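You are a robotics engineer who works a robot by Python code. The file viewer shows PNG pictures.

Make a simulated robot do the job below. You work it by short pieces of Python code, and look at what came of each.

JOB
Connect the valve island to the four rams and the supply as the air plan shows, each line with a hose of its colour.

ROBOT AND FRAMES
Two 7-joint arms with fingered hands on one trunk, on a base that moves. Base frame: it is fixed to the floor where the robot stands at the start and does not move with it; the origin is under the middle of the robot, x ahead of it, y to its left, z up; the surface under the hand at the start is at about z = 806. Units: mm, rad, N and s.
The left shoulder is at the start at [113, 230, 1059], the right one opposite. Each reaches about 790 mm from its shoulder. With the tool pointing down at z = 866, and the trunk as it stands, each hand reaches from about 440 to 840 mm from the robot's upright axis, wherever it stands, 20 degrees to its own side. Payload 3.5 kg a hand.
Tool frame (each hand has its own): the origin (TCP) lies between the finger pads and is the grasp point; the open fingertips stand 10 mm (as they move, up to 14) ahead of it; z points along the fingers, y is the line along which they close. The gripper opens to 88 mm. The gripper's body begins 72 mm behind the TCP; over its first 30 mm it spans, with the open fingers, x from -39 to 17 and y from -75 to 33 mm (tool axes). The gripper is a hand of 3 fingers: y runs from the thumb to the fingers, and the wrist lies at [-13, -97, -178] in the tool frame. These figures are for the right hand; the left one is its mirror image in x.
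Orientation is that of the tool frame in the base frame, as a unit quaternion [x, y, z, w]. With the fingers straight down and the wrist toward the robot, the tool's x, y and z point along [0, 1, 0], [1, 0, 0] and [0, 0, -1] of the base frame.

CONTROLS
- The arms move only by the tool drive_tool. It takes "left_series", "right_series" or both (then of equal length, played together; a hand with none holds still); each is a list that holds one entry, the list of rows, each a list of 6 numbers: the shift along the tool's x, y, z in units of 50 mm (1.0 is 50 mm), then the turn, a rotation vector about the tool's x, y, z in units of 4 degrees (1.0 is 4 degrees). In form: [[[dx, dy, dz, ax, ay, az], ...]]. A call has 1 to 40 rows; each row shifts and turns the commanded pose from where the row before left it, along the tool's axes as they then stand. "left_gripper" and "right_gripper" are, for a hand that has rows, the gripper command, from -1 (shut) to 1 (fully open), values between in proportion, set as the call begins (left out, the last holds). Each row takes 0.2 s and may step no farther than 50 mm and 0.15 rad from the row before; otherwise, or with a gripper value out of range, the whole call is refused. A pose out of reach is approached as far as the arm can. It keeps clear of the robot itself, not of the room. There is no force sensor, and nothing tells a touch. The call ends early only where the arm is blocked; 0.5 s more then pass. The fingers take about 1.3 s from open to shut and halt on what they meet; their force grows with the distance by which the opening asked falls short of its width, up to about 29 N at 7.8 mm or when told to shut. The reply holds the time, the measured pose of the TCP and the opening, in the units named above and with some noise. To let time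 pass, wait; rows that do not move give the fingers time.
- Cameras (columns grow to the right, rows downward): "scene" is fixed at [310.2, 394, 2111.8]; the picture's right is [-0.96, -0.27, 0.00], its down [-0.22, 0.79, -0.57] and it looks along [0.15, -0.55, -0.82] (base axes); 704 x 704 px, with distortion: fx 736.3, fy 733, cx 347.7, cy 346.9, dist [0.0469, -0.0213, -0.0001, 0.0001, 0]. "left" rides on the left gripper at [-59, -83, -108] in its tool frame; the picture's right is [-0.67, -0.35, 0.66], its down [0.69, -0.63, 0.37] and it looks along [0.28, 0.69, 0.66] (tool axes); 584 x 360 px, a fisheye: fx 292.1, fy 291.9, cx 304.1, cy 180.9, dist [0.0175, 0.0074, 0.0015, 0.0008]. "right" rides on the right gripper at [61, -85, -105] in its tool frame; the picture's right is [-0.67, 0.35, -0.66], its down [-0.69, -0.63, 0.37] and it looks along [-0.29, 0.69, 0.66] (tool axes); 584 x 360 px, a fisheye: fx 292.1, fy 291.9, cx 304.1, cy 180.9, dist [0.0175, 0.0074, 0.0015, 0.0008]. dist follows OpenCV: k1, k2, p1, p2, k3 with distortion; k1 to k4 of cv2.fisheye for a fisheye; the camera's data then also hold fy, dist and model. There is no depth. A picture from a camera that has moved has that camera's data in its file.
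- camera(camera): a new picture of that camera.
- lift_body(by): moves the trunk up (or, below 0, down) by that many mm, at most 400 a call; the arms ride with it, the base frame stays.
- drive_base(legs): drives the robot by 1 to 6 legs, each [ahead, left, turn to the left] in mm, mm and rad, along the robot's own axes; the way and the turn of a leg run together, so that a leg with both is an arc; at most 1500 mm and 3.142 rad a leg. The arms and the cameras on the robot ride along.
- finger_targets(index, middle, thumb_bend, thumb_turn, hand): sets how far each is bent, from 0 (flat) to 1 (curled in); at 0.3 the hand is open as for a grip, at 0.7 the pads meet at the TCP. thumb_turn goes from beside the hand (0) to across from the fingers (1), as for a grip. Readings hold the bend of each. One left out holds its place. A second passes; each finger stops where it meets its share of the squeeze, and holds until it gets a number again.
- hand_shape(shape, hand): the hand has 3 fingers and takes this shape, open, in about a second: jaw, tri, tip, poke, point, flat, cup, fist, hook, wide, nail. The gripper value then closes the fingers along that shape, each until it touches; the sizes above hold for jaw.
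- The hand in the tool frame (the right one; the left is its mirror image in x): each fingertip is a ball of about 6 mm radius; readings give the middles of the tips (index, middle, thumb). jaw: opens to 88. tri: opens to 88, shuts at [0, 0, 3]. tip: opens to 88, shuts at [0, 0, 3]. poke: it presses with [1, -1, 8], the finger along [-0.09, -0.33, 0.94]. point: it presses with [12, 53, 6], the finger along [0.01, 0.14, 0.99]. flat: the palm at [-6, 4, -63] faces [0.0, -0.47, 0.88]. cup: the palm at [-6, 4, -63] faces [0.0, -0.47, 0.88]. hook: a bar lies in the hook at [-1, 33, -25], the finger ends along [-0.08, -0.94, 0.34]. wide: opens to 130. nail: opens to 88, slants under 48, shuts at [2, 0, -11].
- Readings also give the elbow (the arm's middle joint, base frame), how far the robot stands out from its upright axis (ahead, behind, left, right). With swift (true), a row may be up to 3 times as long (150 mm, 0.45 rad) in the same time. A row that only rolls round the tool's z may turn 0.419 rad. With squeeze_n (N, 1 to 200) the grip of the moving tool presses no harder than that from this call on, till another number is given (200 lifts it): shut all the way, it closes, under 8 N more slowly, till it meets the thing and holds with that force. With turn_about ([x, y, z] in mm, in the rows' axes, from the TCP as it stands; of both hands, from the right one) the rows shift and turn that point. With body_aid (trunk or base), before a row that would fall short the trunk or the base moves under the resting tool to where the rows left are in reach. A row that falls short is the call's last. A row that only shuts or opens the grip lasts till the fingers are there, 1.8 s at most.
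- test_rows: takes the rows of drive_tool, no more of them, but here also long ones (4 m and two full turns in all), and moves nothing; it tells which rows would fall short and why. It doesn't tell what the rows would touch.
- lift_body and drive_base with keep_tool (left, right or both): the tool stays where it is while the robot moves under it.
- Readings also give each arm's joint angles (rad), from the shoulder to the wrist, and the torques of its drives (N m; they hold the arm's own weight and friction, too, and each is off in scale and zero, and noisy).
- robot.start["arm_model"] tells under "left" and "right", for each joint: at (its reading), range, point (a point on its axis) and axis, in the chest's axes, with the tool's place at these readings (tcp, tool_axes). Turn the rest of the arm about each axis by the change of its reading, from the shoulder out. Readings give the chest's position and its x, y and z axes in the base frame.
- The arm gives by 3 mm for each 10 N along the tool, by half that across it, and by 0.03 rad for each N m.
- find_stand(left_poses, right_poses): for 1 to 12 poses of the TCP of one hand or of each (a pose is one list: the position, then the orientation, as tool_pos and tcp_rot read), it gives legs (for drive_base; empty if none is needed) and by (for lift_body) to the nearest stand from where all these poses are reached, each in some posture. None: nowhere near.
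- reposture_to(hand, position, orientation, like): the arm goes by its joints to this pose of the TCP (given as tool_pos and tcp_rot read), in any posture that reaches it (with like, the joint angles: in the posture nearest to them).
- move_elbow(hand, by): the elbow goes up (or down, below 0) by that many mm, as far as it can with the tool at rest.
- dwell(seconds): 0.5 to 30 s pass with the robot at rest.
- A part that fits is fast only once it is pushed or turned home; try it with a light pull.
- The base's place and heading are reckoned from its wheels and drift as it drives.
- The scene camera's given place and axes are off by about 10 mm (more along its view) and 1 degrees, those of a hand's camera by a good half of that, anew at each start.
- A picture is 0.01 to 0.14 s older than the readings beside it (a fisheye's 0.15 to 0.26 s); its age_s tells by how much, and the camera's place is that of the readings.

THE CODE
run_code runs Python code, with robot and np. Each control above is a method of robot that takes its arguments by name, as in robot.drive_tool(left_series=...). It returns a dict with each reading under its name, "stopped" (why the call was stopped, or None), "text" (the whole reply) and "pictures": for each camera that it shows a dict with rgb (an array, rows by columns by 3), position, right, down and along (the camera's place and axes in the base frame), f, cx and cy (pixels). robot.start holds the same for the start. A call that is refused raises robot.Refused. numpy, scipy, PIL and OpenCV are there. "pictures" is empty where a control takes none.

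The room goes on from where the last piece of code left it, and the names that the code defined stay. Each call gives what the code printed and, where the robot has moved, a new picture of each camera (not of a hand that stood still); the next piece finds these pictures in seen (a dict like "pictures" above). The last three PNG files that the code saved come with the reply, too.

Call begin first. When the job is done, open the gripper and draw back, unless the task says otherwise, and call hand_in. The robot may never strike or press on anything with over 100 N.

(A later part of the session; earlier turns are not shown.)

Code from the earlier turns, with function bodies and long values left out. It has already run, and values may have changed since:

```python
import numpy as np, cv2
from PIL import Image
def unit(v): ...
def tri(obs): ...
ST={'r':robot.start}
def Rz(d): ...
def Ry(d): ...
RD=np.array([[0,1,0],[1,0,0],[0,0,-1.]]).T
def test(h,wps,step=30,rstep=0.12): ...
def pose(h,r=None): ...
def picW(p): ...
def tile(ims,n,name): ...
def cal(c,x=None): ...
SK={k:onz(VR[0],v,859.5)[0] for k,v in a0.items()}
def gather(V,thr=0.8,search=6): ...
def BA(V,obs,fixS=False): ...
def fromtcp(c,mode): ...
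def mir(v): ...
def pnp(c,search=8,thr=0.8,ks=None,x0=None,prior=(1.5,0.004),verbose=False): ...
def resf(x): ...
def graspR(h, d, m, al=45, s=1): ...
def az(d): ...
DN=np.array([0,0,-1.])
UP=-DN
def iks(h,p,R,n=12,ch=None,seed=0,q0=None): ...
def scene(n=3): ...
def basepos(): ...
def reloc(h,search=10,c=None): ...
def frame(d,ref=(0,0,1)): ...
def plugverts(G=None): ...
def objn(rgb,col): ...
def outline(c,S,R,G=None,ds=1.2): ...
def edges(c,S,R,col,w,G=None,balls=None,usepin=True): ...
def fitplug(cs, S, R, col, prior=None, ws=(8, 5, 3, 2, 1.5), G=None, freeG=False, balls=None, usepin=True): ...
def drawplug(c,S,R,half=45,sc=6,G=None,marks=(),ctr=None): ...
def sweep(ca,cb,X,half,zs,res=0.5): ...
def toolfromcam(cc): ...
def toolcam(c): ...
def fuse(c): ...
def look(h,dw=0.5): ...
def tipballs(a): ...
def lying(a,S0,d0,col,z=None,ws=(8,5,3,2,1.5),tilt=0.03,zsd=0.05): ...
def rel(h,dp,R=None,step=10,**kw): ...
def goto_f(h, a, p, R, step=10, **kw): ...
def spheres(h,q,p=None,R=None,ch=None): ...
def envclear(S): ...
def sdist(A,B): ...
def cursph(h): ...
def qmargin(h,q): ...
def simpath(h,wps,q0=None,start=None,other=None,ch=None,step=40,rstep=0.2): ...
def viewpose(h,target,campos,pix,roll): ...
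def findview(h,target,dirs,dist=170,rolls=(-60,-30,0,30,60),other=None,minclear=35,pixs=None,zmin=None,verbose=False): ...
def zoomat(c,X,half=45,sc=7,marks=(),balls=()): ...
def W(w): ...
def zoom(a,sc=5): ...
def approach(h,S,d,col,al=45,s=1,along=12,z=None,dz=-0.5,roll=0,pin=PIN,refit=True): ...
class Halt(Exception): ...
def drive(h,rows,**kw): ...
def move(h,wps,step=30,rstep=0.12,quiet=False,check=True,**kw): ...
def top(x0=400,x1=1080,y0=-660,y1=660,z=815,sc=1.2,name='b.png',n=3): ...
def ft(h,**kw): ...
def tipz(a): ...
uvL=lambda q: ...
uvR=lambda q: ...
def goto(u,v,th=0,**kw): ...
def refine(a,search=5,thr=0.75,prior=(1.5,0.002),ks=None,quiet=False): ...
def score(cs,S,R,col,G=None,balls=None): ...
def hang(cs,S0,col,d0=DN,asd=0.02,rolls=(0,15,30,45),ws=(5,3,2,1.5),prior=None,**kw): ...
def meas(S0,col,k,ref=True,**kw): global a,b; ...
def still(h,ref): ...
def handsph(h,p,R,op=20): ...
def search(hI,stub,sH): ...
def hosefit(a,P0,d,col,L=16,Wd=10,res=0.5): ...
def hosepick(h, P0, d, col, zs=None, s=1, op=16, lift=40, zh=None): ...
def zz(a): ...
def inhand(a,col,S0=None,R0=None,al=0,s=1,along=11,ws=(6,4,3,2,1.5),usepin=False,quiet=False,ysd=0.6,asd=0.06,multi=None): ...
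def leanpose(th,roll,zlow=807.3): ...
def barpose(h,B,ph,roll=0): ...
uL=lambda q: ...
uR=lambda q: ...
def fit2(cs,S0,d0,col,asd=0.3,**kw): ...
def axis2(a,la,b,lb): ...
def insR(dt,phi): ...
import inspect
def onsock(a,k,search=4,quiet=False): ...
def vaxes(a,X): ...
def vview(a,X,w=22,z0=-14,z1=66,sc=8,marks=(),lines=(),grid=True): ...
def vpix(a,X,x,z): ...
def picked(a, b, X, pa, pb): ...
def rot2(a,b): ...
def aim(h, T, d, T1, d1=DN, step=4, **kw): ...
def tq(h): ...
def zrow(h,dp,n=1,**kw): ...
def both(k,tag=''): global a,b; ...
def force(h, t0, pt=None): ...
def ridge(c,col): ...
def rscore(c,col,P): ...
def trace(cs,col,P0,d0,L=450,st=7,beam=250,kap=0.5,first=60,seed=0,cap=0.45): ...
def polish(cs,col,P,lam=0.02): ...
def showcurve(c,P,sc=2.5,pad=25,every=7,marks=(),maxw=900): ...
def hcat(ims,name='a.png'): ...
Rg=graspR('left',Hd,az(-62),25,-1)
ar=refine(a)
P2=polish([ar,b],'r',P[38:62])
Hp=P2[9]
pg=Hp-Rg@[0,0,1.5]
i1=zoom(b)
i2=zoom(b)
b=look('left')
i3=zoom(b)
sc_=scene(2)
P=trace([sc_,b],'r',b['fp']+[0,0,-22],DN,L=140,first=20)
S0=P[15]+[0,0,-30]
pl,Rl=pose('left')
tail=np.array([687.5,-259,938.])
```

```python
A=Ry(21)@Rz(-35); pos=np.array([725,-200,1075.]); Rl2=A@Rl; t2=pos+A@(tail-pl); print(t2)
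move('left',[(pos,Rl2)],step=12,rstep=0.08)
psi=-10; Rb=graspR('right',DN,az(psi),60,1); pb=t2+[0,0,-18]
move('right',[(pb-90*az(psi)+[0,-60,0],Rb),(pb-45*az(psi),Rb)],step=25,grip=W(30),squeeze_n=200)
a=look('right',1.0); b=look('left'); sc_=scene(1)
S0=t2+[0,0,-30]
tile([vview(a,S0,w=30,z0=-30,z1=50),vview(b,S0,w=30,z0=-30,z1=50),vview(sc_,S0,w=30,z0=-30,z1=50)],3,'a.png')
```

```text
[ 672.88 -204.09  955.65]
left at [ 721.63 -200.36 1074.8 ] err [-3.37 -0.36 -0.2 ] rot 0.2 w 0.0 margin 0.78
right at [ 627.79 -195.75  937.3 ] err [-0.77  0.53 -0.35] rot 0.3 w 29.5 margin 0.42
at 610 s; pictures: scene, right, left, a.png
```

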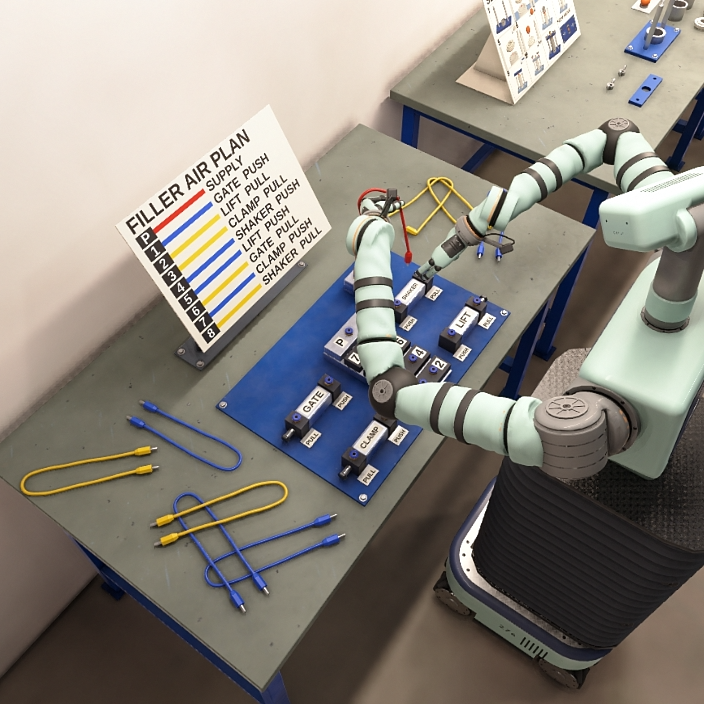

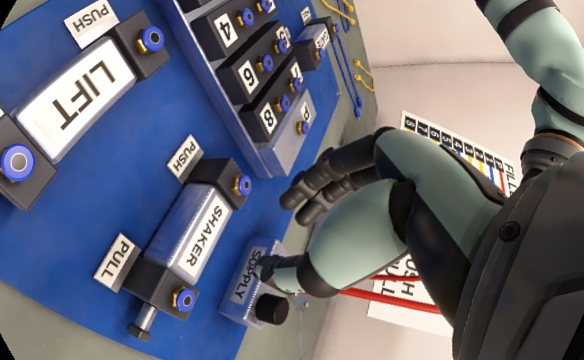

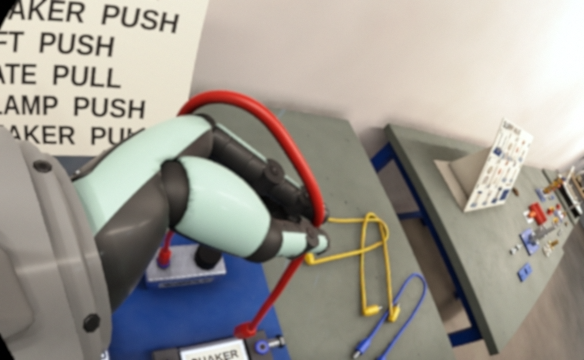

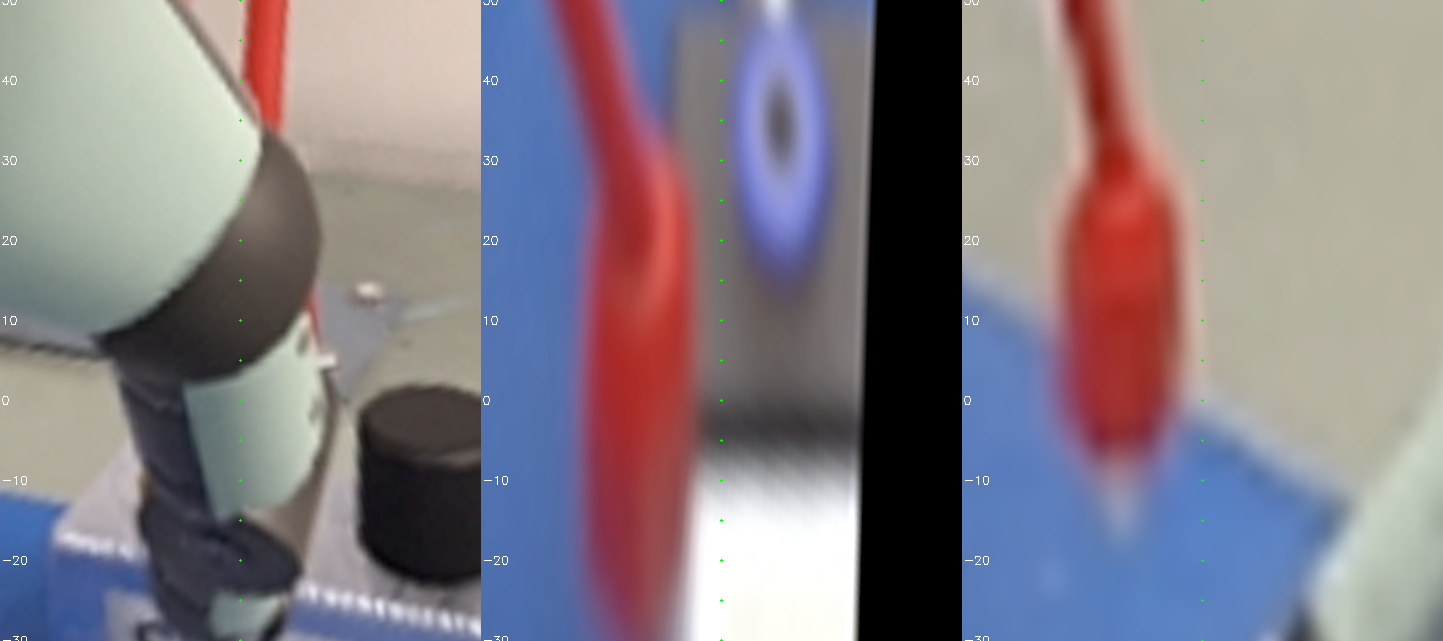

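```python
rel('right',[8,0,42],step=15,quiet=True)
a=look('right',0.5); b=look('left'); 
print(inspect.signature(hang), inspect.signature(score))
S0=np.array([683,-204,924.])
res=hang([a],S0,'r'); S1,R1,info=res[:3]; print(S1,R1[:,2],info['rms'],info['n'])
res=hang([a,b],S1,'r'); S2,R2,info=res[:3]; print(S2,R2[:,2],info['rms'],info['n'])
tile([drawplug(a,S1,R1),drawplug(b,S1,R1),drawplug(a,S2,R2),drawplug(b,S2,R2)],2,'a.png')
```

```text
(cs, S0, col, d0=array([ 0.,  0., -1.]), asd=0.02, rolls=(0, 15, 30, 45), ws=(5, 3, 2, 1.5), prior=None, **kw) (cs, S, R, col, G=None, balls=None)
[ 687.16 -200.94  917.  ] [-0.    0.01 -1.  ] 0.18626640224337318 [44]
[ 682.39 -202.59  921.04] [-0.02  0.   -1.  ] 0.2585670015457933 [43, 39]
at 612 s; pictures: scene, right, a.png
```

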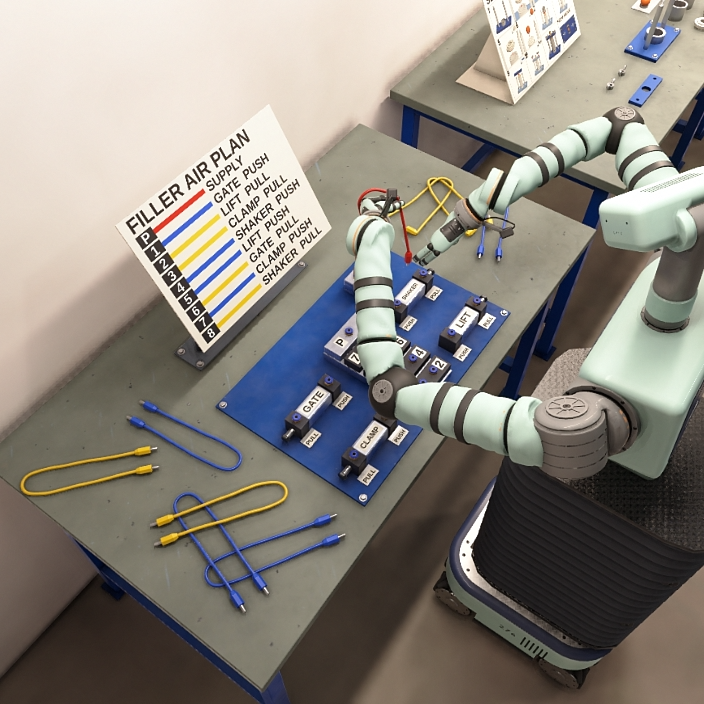

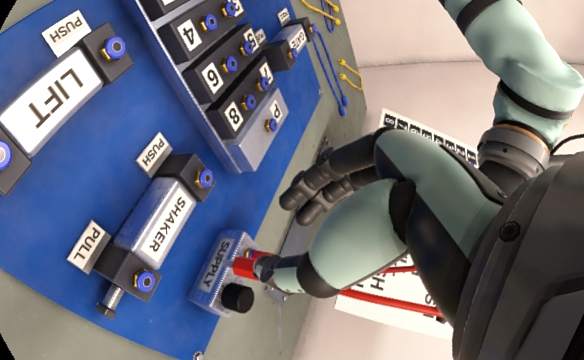

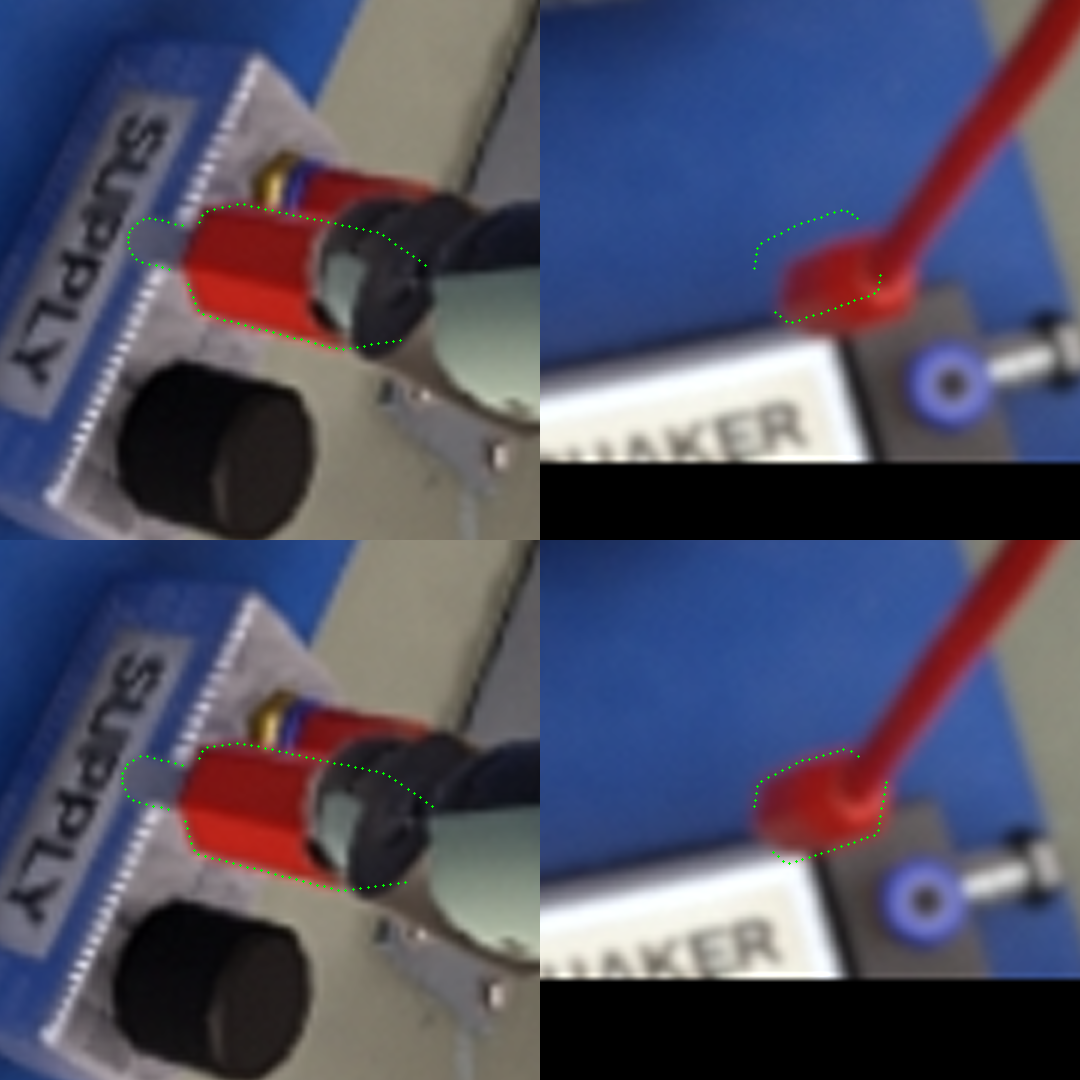

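```python
CEN=np.array([0.0,-0.5,2.5])
pb=S2+[0,0,14]-Rb@CEN
p0,R0=pose('right'); off=p0-a['fp']
move('right',[(pb+off-25*az(psi)+[0,0,8],Rb),(pb+off-4*az(psi),Rb)],step=10,quiet=True); a=look('right')
goto_f('right',a,pb,Rb,step=3,quiet=True); a=look('right'); b=look('left'); print(a['fp']-pb)
res=hang([a,b],S2,'r',balls=tipballs(a)); S3,R3,info=res[:3]; print(S3,R3[:,2],info['rms'],info['n'],a['fR'].T@(S3+[0,0,14]-a['fp']))
tile([drawplug(a,S3,R3),drawplug(b,S3,R3)],2,'a.png')
```

```text
[-0.44  0.96 -0.16]
[ 682.81 -202.96  920.66] [ 0.   -0.01 -1.  ] 0.2363094881403386 [100, 44] [-0.8  -1.68  3.22]
at 616 s; pictures: scene, right, a.png
```

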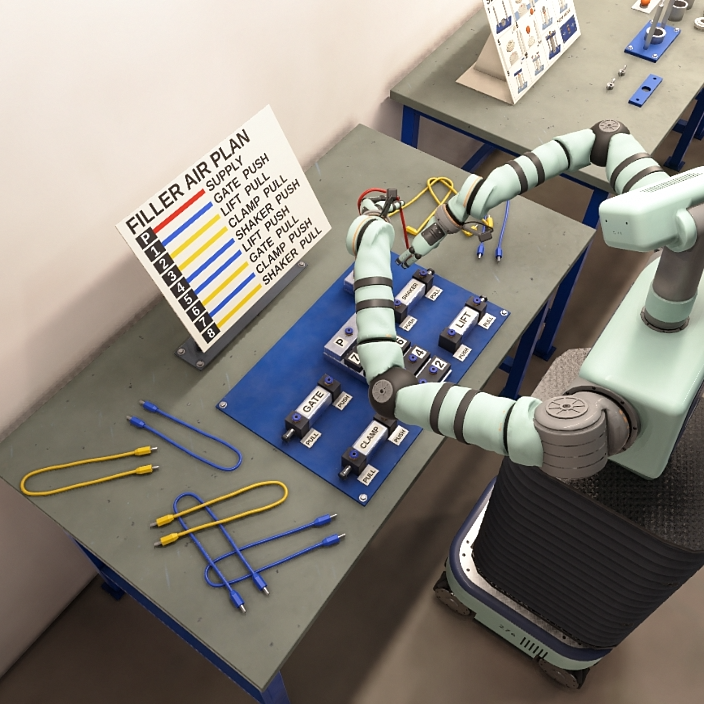

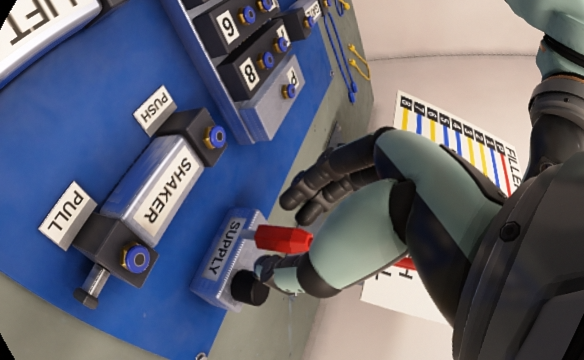

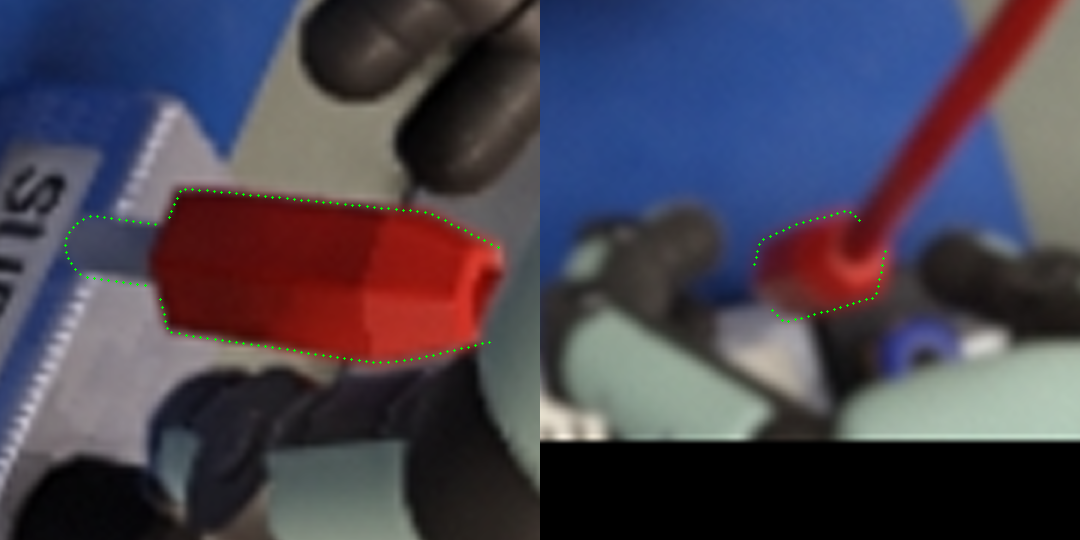

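```python
zrow('right',S3+[0,0,14]-Rb@CEN-a['fp'],1)
drive('right',[[0]*6],grip=-1,squeeze_n=8); ims=[]
for i in range(3):
    a=look('right',1.0); b=still('left',b); print(ST['r']['right_grip_width'],a['tips'].ravel()); ims.append(zoom(a))
ims+=[zoomat(b,S3+[0,0,15],63,5)]
tile(ims,2,'a.png')
```

```text
7.2 [  8.    5.9   3.6  -6.6   8.2   2.9   0.2 -11.9   1.8]
7.2 [  8.    5.9   3.6  -6.6   8.2   2.9   0.2 -11.9   1.8]
7.2 [  8.    5.9   3.6  -6.6   8.2   2.9   0.2 -11.9   1.8]
at 622 s; pictures: scene, right, a.png
```

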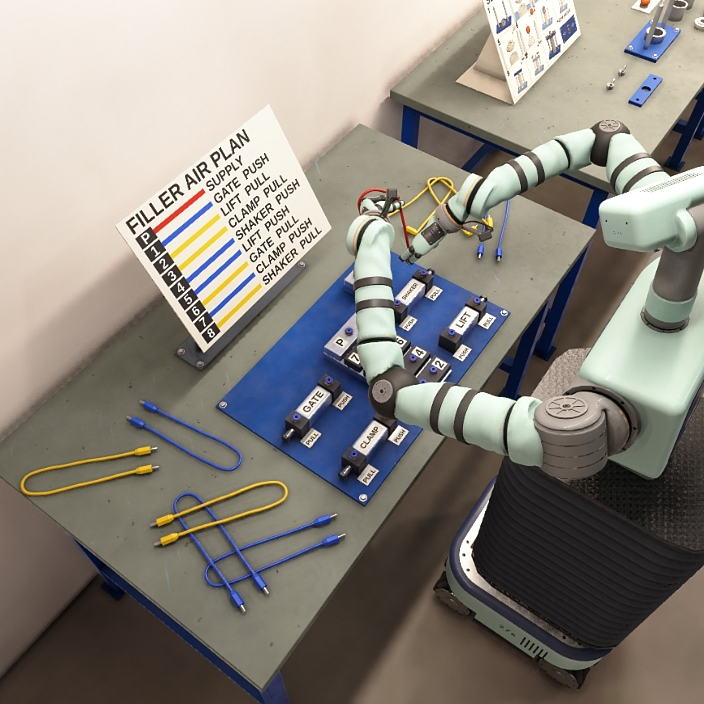

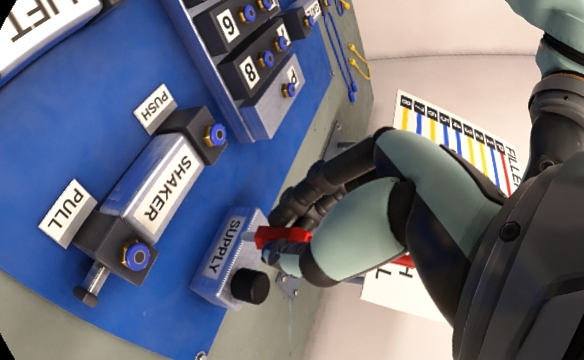

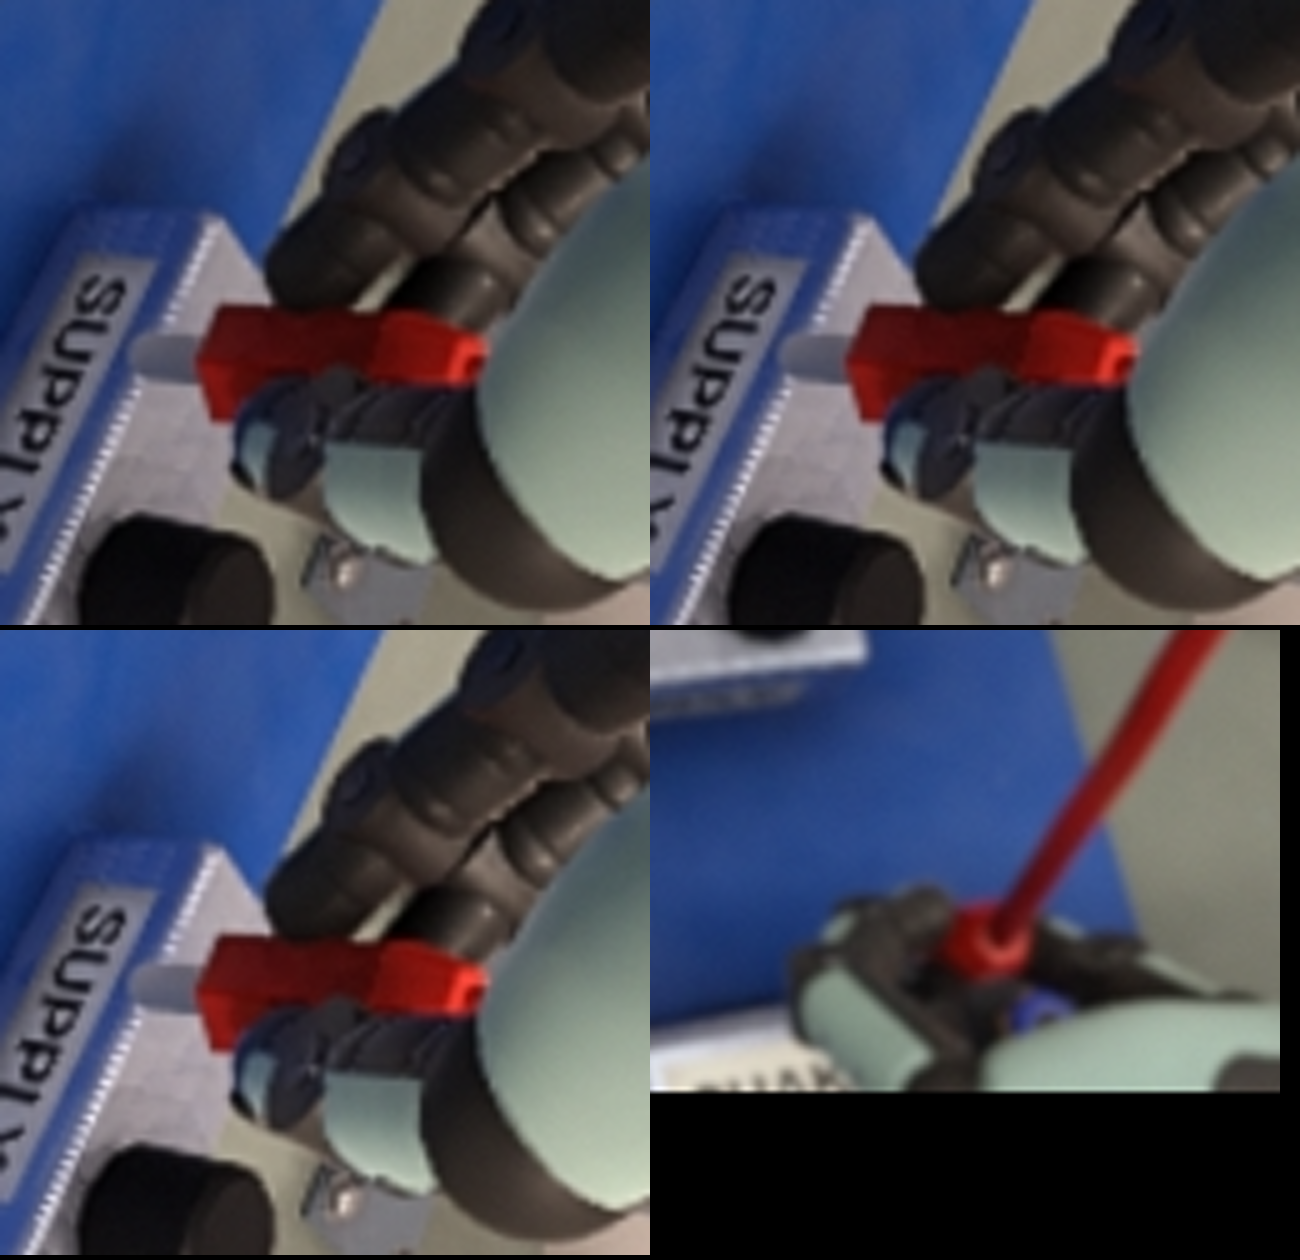

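```python
drive('left',[[0]*6]*2,grip=W(40),squeeze_n=200)
pl,Rl=pose('left')
move('left',[(pl-50*Rl[:,2]+[0,0,-10],Rl),(pl+[-60,170,10],Rl)],step=15)
a=look('right',0.5); b=look('left'); print(ST['r']['right_grip_width'],a['tips'].ravel())
Image.fromarray(zoom(a)).save('a.png')
```

```text
left at [ 663.03  -30.54 1084.  ] err [ 1.69 -0.39 -0.9 ] rot 0.0 w 40.4 margin 0.72
0.0 [ 7.   1.4  3.9 -6.2  0.6  2.5 -0.4 -3.7  1.6]
at 628 s; pictures: scene, right, left, a.png
```

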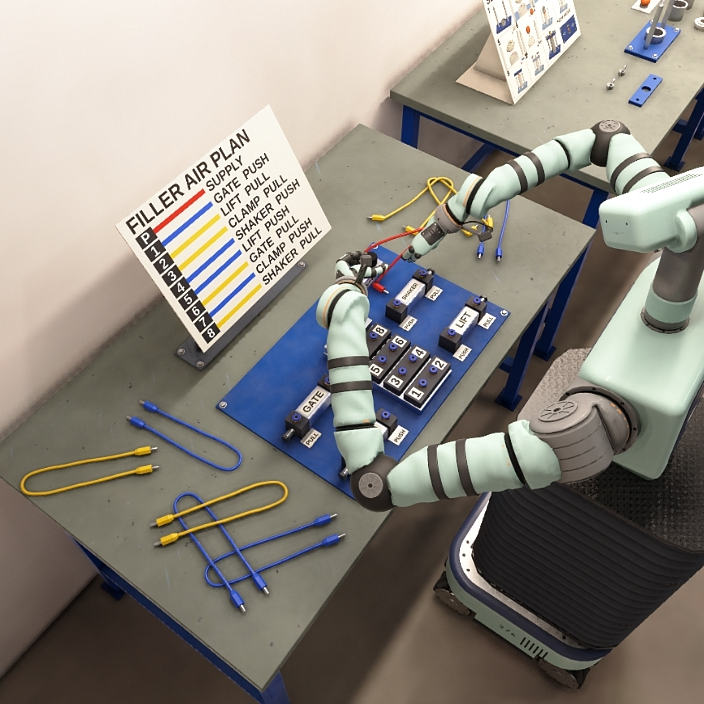

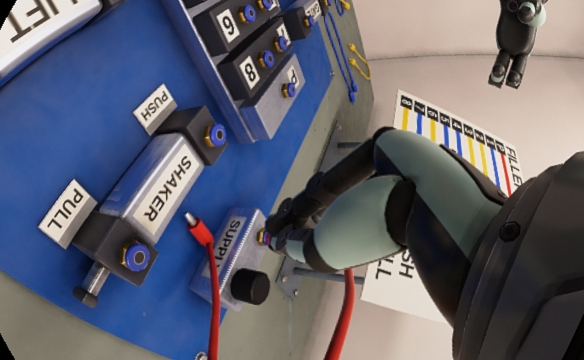

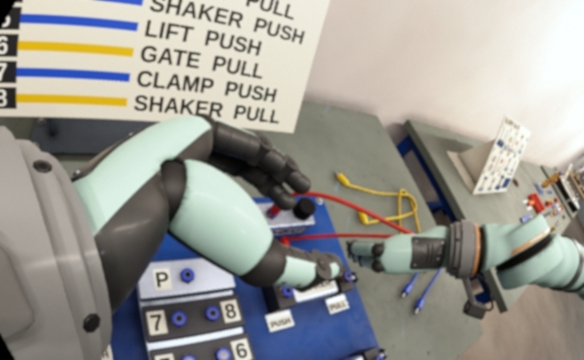

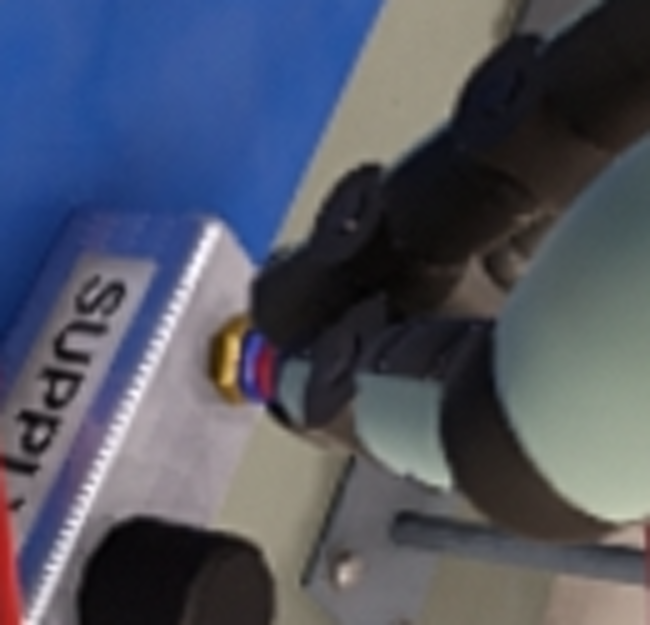

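```python
def st(tag): 
    r=ST['r']; print(tag,r['right_grip_width'],r['right_bend'],r['right_fingertips'])
st('now')
drive('right',[[0]*6]*3,grip=-1,squeeze_n=8); st('right 8')
drive('left',[[0]*6]*5,squeeze_n=200); st('left 200')
drive('right',[[0]*6]*3,grip=-1,squeeze_n=200); st('right 200')
drive('left',[[0]*6]*5,squeeze_n=8); st('left 8')
print(ST['r']['text'])
```

```text
now 0.0 [0.7, 0.71, 0.71, 1.0] [[7.0, 1.4, 3.9], [-6.2, 0.6, 2.5], [-0.4, -3.7, 1.6]]
right 8 0.0 [0.7, 0.71, 0.71, 1.0] [[7.0, 1.4, 3.9], [-6.2, 0.6, 2.5], [-0.4, -3.7, 1.6]]
left 200 0.0 [0.7, 0.71, 0.71, 1.0] [[7.0, 1.4, 3.9], [-6.2, 0.6, 2.5], [-0.4, -3.7, 1.6]]
right 200 0.0 [0.72, 0.72, 0.75, 1.0] [[6.0, -0.6, 1.8], [-8.4, -0.9, 1.6], [-0.3, 0.1, -0.2]]
left 8 0.0 [0.72, 0.72, 0.76, 1.0] [[6.4, -1.2, 2.4], [-8.4, -0.9, 1.6], [0.2, 0.6, 0.0]]
clock: 632.0
left_tool_pos: [509.3, -528.6, 1084.2]
left_tcp_rot: [0.652, 0.496, -0.544, 0.186]
left_grip_width: 40.4
left_shape: tri
left_bend: [0.51, 0.52, 0.52, 1.0]
left_fingertips: [[-6.7, 26.0, 3.3], [7.0, 25.7, 2.2], [-0.6, -27.1, 2.3]]
left_joint angles: [0.962, 0.822, -0.429, 1.792, 1.801, -1.168, 1.641]
left_joint torques: [12.46, 5.28, 4.55, 2.55, -0.06, 0.49, 0.04]
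left_elbow: [398.0, -112.5, 1038.6]
right_tool_pos: [465.8, -696.7, 936.6]
right_tcp_rot: [0.25, 0.932, -0.066, 0.252]
right_grip_width: 0.0
right_shape: tri
right_bend: [0.72, 0.72, 0.76, 1.0]
right_fingertips: [[6.4, -1.2, 2.4], [-8.4, -0.9, 1.6], [0.2, 0.6, 0.0]]
right_joint angles: [1.368, 1.082, -1.299, 1.864, 1.368, -0.737, -0.14]
right_joint torques: [12.99, 4.63, 6.12, 0.39, -0.1, 0.28, 0.01]
right_elbow: [115.2, -905.2, 1147.0]
left joints allow a turn about the tool's z of: [2.094, -1.571]
trunk travel left (down, up): [-225.0, 229.0]
robot x, y, heading: [-15.3, -393.0, -0.355]
stands out: [598.0, 252.0, 488.0, 498.0]
chest position: [-3.4, -400.9, 1152.6]
chest axes: [[0.9278, -0.3462, -0.1388], [0.3496, 0.9369, 0.0], [0.13, -0.0485, 0.9903]]
at 632 s; pictures: scene
```

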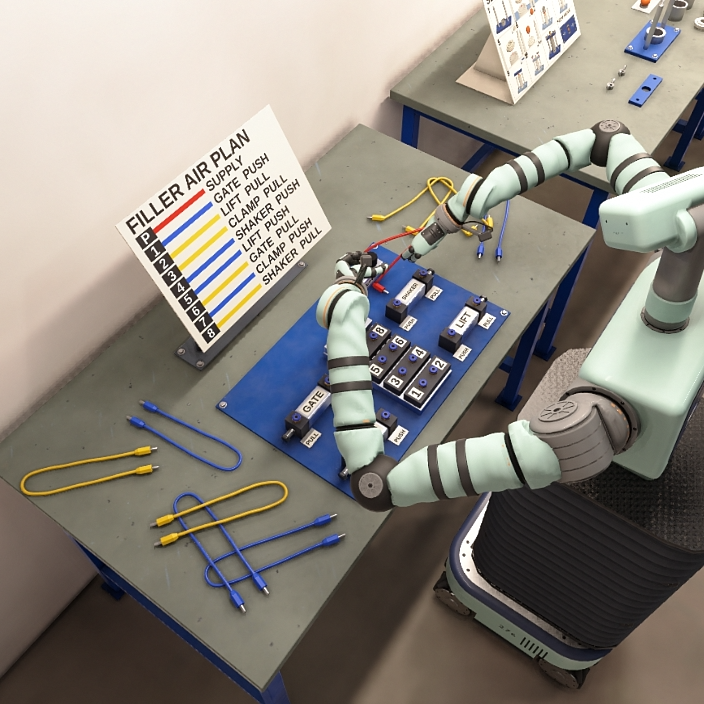

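```python
p,R=pose('right')
move('right',[(p+[-50,0,30],R),([560,-330,1000],Rz(0)@Ry(-20)@RD)],step=25,grip=W(30),squeeze_n=200)
a=look('right'); b=look('left'); sc_=scene(2); ar=refine(a); br=refine(b)
P=trace([sc_,ar,br],'r',SK['S']+[0,0,32],UP,L=470,first=15); P=polish([sc_,ar,br],'r',P)
print(P[::4].round(0))
hcat([showcurve(sc_,P),showcurve(ar,P),showcurve(br,P)])
```

```text
Traceback (most recent call last):
  File "code107", line 2, in <module>
    move('right',[(p+[-50,0,30],R),([560,-330,1000],Rz(0)@Ry(-20)@RD)],step=25,grip=W(30),squeeze_n=200)
    ~~~~^^^^^^^^^^^^^^^^^^^^^^^^^^^^^^^^^^^^^^^^^^^^^^^^^^^^^^^^^^^^^^^^^^^^^^^^^^^^^^^^^^^^^^^^^^^^^^^^
Halt: test: right hand would fall short: row 13, 14 (row 13: joint 4 at its end (1 is at the shoulder); short by 9.0 mm and 0.087 rad; another posture of the arm reaches the last pose; with body_aid the robot looks for a place from which the rows are in reach)
right fingertips at the last pose, as now bent (base frame): [[312.0, -767.0, 999.0], [307.0, -781.0, 999.0], [311.0, -774.0, 1001.0]]
at 632 s; pictures: scene
```

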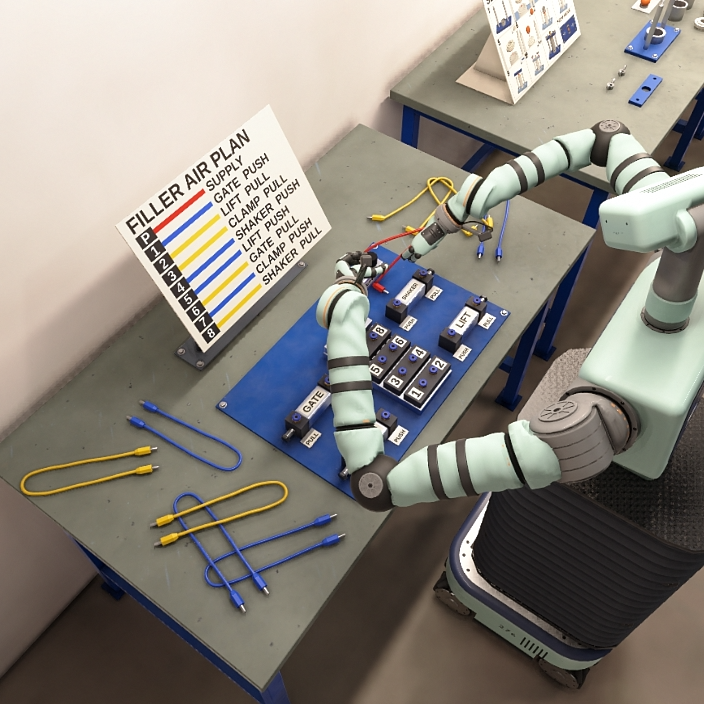

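```python
p,R=pose('right')
move('right',[(p+[-40,0,30],R),([585,-340,1010],RD)],step=25,grip=W(30),squeeze_n=200)
a=look('right'); b=look('left'); sc_=scene(2); ar=refine(a); br=refine(b)
P=trace([sc_,ar,br],'r',SK['S']+[0,0,32],UP,L=470,first=15); P=polish([sc_,ar,br],'r',P)
print(P[::4].round(0))
hcat([showcurve(sc_,P),showcurve(ar,P),showcurve(br,P)])
```

```text
right at [ 585.42 -339.39 1010.2 ] err [0.42 0.61 0.2 ] rot 0.5 w 29.2 margin 0.22
right refine [('6', 0.91), ('7', 0.8), ('8', 0.89), ('Ss', 0.92), ('Sl', 0.93), ('Ll', 0.89)] [ 1.39 -1.3   0.38] 0.08
left refine [('6', 0.88), ('7', 0.9), ('8', 0.9), ('P', 0.89)] [ 0.57 -0.69  0.72] 0.15
[[ 787. -152.  893.]
 [ 778. -159.  919.]
 [ 764. -171.  940.]
 [ 747. -187.  954.]
 [ 727. -201.  968.]
 [ 706. -218.  978.]
 [ 688. -239.  983.]
 [ 673. -261.  984.]
 [ 667. -285.  975.]
 [ 674. -304.  957.]
 [ 694. -304.  941.]
 [ 710. -286.  937.]
 [ 711. -261.  949.]
 [ 703. -242.  967.]
 [ 693. -224.  987.]
 [ 676. -218. 1005.]
 [ 661. -233. 1011.]]
at 636 s; pictures: scene, right, a.png
```

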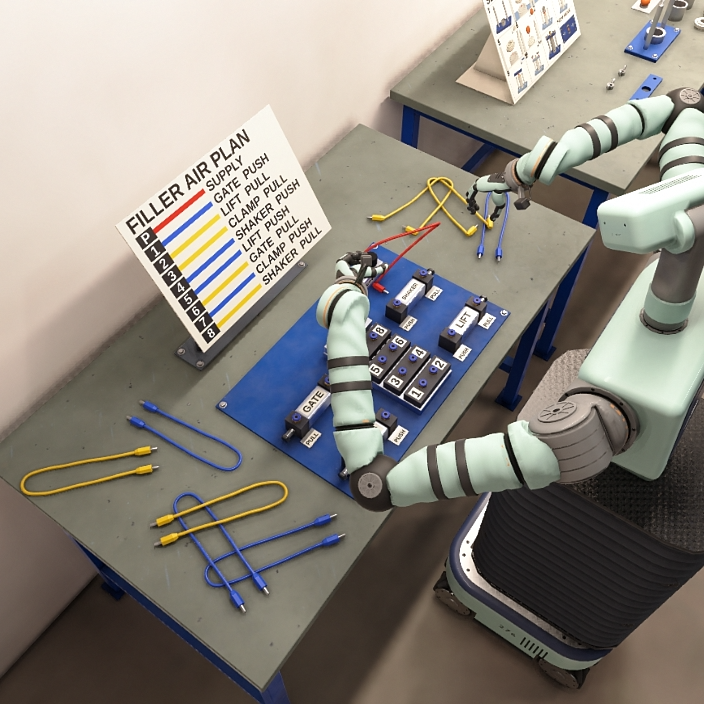

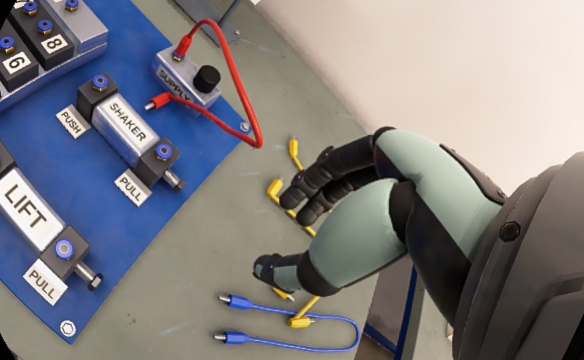

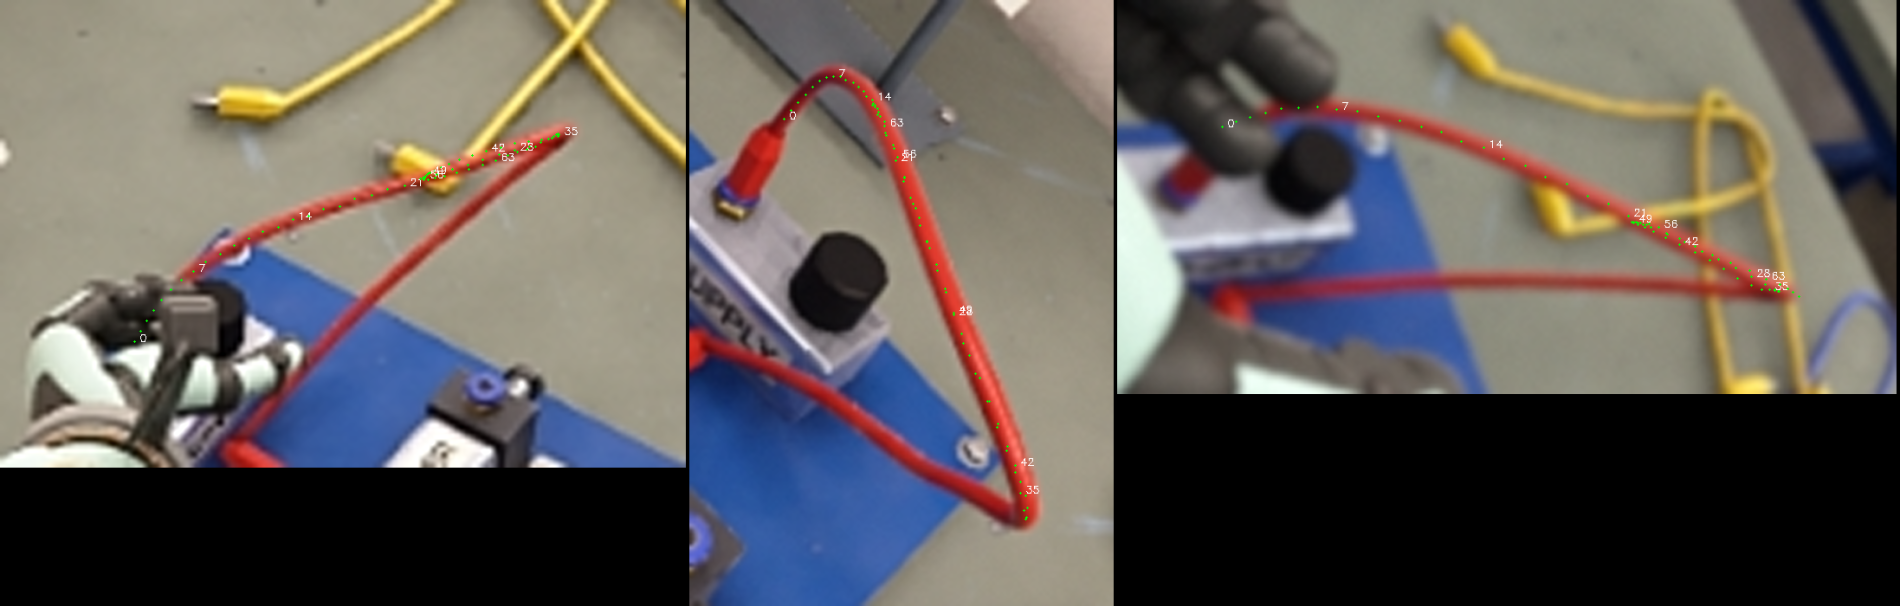

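```python
X,res=tri([(ar,np.array([170,97.])),(sc_,np.array([374,284.]))]); print(X,res)
P=trace([sc_,ar,br],'r',X,[-0.2,-0.7,0.6],L=260,first=40); P=polish([sc_,ar,br],'r',P)
print(P[::3].round(0))
hcat([showcurve(sc_,P),showcurve(ar,P),showcurve(br,P)])
```

```text
[ 757.14 -185.26  811.68] [-0.35  0.18 -0.33 -0.59]
[[ 756. -185.  812.]
 [ 748. -194.  829.]
 [ 741. -207.  844.]
 [ 734. -220.  859.]
 [ 728. -234.  873.]
 [ 719. -249.  886.]
 [ 712. -264.  898.]
 [ 702. -277.  911.]
 [ 693. -288.  927.]
 [ 682. -297.  942.]
 [ 674. -301.  959.]
 [ 668. -290.  972.]
 [ 666. -273.  983.]]
at 636 s; pictures: a.png
```

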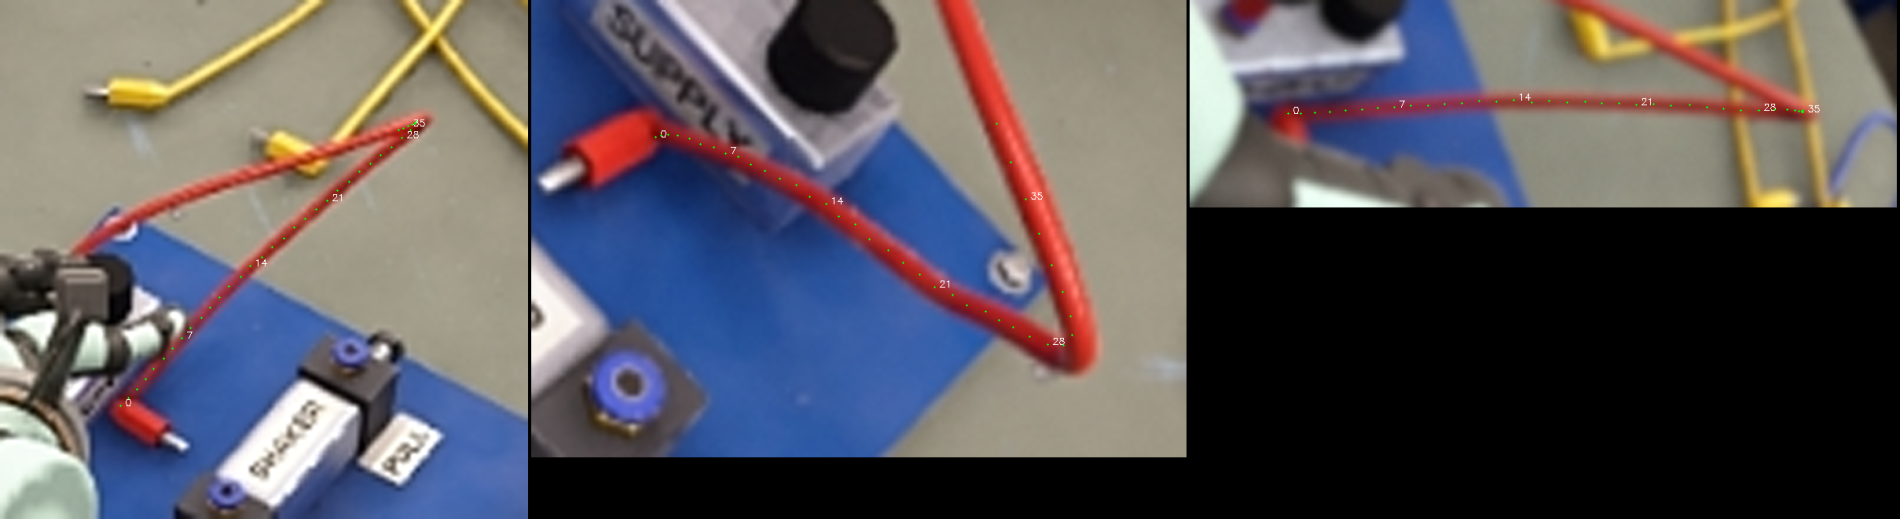

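```python
for i in [27,29]:
  Hp=P[i]; Hd=unit(P[i-2]-P[i+2]); print(Hp,Hd)
  for azd in [50,75,100]:
    for al in [20,35]:
        Rg=graspR('right',Hd,az(azd),al,-1); pg=Hp-Rg@[0,0,1.5]
        wps=[([590,-400,1000],None),(pg-90*Rg[:,2],Rg),(pg,Rg)]
        w=simpath('right',wps); print(azd,al,Rg[:,2],test('right',wps)[:20],{k:w[k] for k in w})
```

```text
[ 682.27 -297.29  941.86] [ 0.48  0.39 -0.78]
50 20 [0.58 0.76 0.3 ] every row is in reac {'err': 0.01, 'margin': 0.25, 'env': -25.0, 'other': 266.18, 'q': array([ 0.19,  0.31, -0.11,  1.67,  0.04,  0.27,  1.79])}
50 35 [0.64 0.77 0.05] every row is in reac {'err': 0.01, 'margin': 0.25, 'env': 39.52, 'other': 266.24, 'q': array([ 0.17,  0.41, -0.13,  1.85,  0.  , -0.13,  1.95])}
75 20 [0.18 0.97 0.16] every row is in reac {'err': 0.02, 'margin': 0.25, 'env': -13.43, 'other': 276.93, 'q': array([ 0.47,  0.05,  0.51,  1.34,  2.25, -1.35,  0.01])}
75 35 [ 0.29  0.95 -0.07] every row is in reac {'err': 0.23, 'margin': 0.25, 'env': 43.37, 'other': 276.99, 'q': array([ 0.85,  1.18, -1.27,  1.59,  1.  ,  0.88,  0.98])}
100 20 [-0.15  0.99 -0.03] every row is in reac {'err': 0.11, 'margin': 0.17, 'env': 22.92, 'other': 268.49, 'q': array([ 0.74,  0.18,  0.66,  0.97,  2.37, -1.97,  0.12])}
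100 35 [ 0.    0.97 -0.25] every row is in reac {'err': 0.01, 'margin': 0.21, 'env': 32.92, 'other': 268.55, 'q': array([ 0.56,  0.32,  0.33,  1.27,  2.29, -1.52, -0.07])}
[ 676.26 -302.1   952.9 ] [ 0.44  0.05 -0.9 ]
50 20 [ 0.65  0.76 -0.03] every row is in reac {'err': 0.02, 'margin': 0.25, 'env': 46.81, 'other': 267.96, 'q': array([ 0.16,  0.45, -0.13,  1.88, -0.21, -0.09,  1.99])}
50 35 [ 0.69  0.68 -0.27] every row is in reac {'err': 0.01, 'margin': 0.1, 'env': 73.51, 'other': 268.05, 'q': array([ 0.21,  0.64, -0.25,  2.03, -0.1 , -0.55,  2.14])}
75 20 [ 0.33  0.93 -0.17] every row is in reac {'err': 0.01, 'margin': 0.25, 'env': 72.97, 'other': 276.43, 'q': array([ 0.75,  1.24, -1.11,  1.72,  1.12,  0.66,  0.9 ])}
75 35 [ 0.41  0.82 -0.4 ] every row is in reac {'err': 0.01, 'margin': 0.25, 'env': 91.56, 'other': 276.52, 'q': array([ 0.38,  1.03, -0.45,  1.87,  0.29, -0.09,  1.74])}
100 20 [-0.    0.94 -0.33] every row is in reac {'err': 0.01, 'margin': 0.2, 'env': 57.12, 'other': 269.1, 'q': array([ 0.48,  0.52,  0.12,  1.43,  2.24, -1.25,  0.06])}
100 35 [ 0.12  0.83 -0.54] every row is in reac {'err': 0.01, 'margin': 0.24, 'env': 99.85, 'other': 269.19, 'q': array([ 0.45,  0.86, -0.21,  1.64,  2.15, -0.76, -0.02])}
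at 636 s; pictures: scene
```

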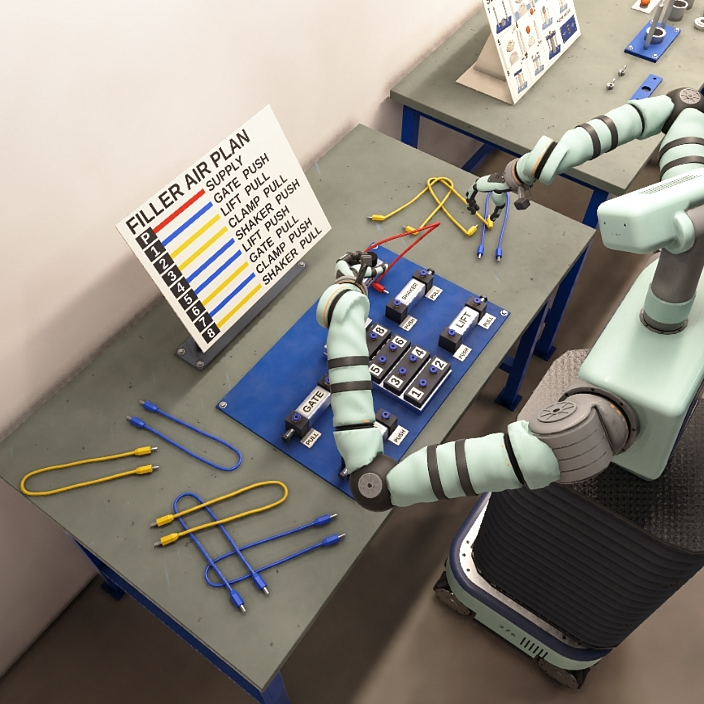

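```python
src='''
def nearest(P,X):
    best=(1e9,)
    for i in range(len(P)-1):
        e=P[i+1]-P[i]; t=np.clip((X-P[i])@e/(e@e),0,1); q=P[i]+t*e; d=np.linalg.norm(q-X)
        if d<best[0]: best=(d,q,i+t)
    return best
def settle(h,p,R,a=None,tol=0.9,n=3):
    a=a or look(h)
    for k in range(n):
        e=p-a['fp']
        if np.linalg.norm(e)<tol: break
        zrow(h,e,max(1,int(np.ceil(np.linalg.norm(e)/4)))); a=look(h)
    return a
def airpick(h,P,i,Rg,col,via=(),others=(),back=45,op=26,deep=1.5,sq=8):
    pg=P[i]-Rg@[0,0,deep]
    move(h,list(via)+[(pg-(back+40)*Rg[:,2],Rg),(pg-back*Rg[:,2],Rg)],step=25,grip=W(op),squeeze_n=200,quiet=True)
    a=look(h); lo=max(0,i-8); P2=polish([a]+list(others),col,P[lo:i+9]); print('airpick shift',P2[i-lo]-P[i],'score',rscore(a,col,P2)[i-lo-2:i-lo+3])
    pg=P2[i-lo]-Rg@[0,0,deep]; i1=showcurve(a,P2,marks=[P2[i-lo]],maxw=600)
    if np.linalg.norm(P2[i-lo]-P[i])>5: hcat([i1]); raise Halt('hose moved')
    goto_f(h,a,pg-3*Rg[:,2],Rg,step=10,quiet=True); a=settle(h,pg,Rg); i2=zoom(a,4)
    drive(h,[[0]*6],grip=-1,squeeze_n=sq); a=look(h); print('tips',a['tips'].ravel()); hcat([i1,i2,zoom(a,4)])
    return a
'''
open('lib20.py','w').write(src); exec(src)
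i=28; Hd=unit(P[i-2]-P[i+2]); Rg=graspR('right',Hd,az(68),28,-1); Pr=P.copy()
a=airpick('right',P,i,Rg,'r',via=[([590,-400,1000],None)],others=[sc_,ar,br])
```

```text
airpick shift [ 0.41 -1.22 -0.26] score [0.97 0.99 1.01 1.04 1.04]
tips [  8.3   0.8   3.2  -5.9   3.    6.5   0.2 -11.3   3.8]
at 648 s; pictures: scene, right, a.png
```

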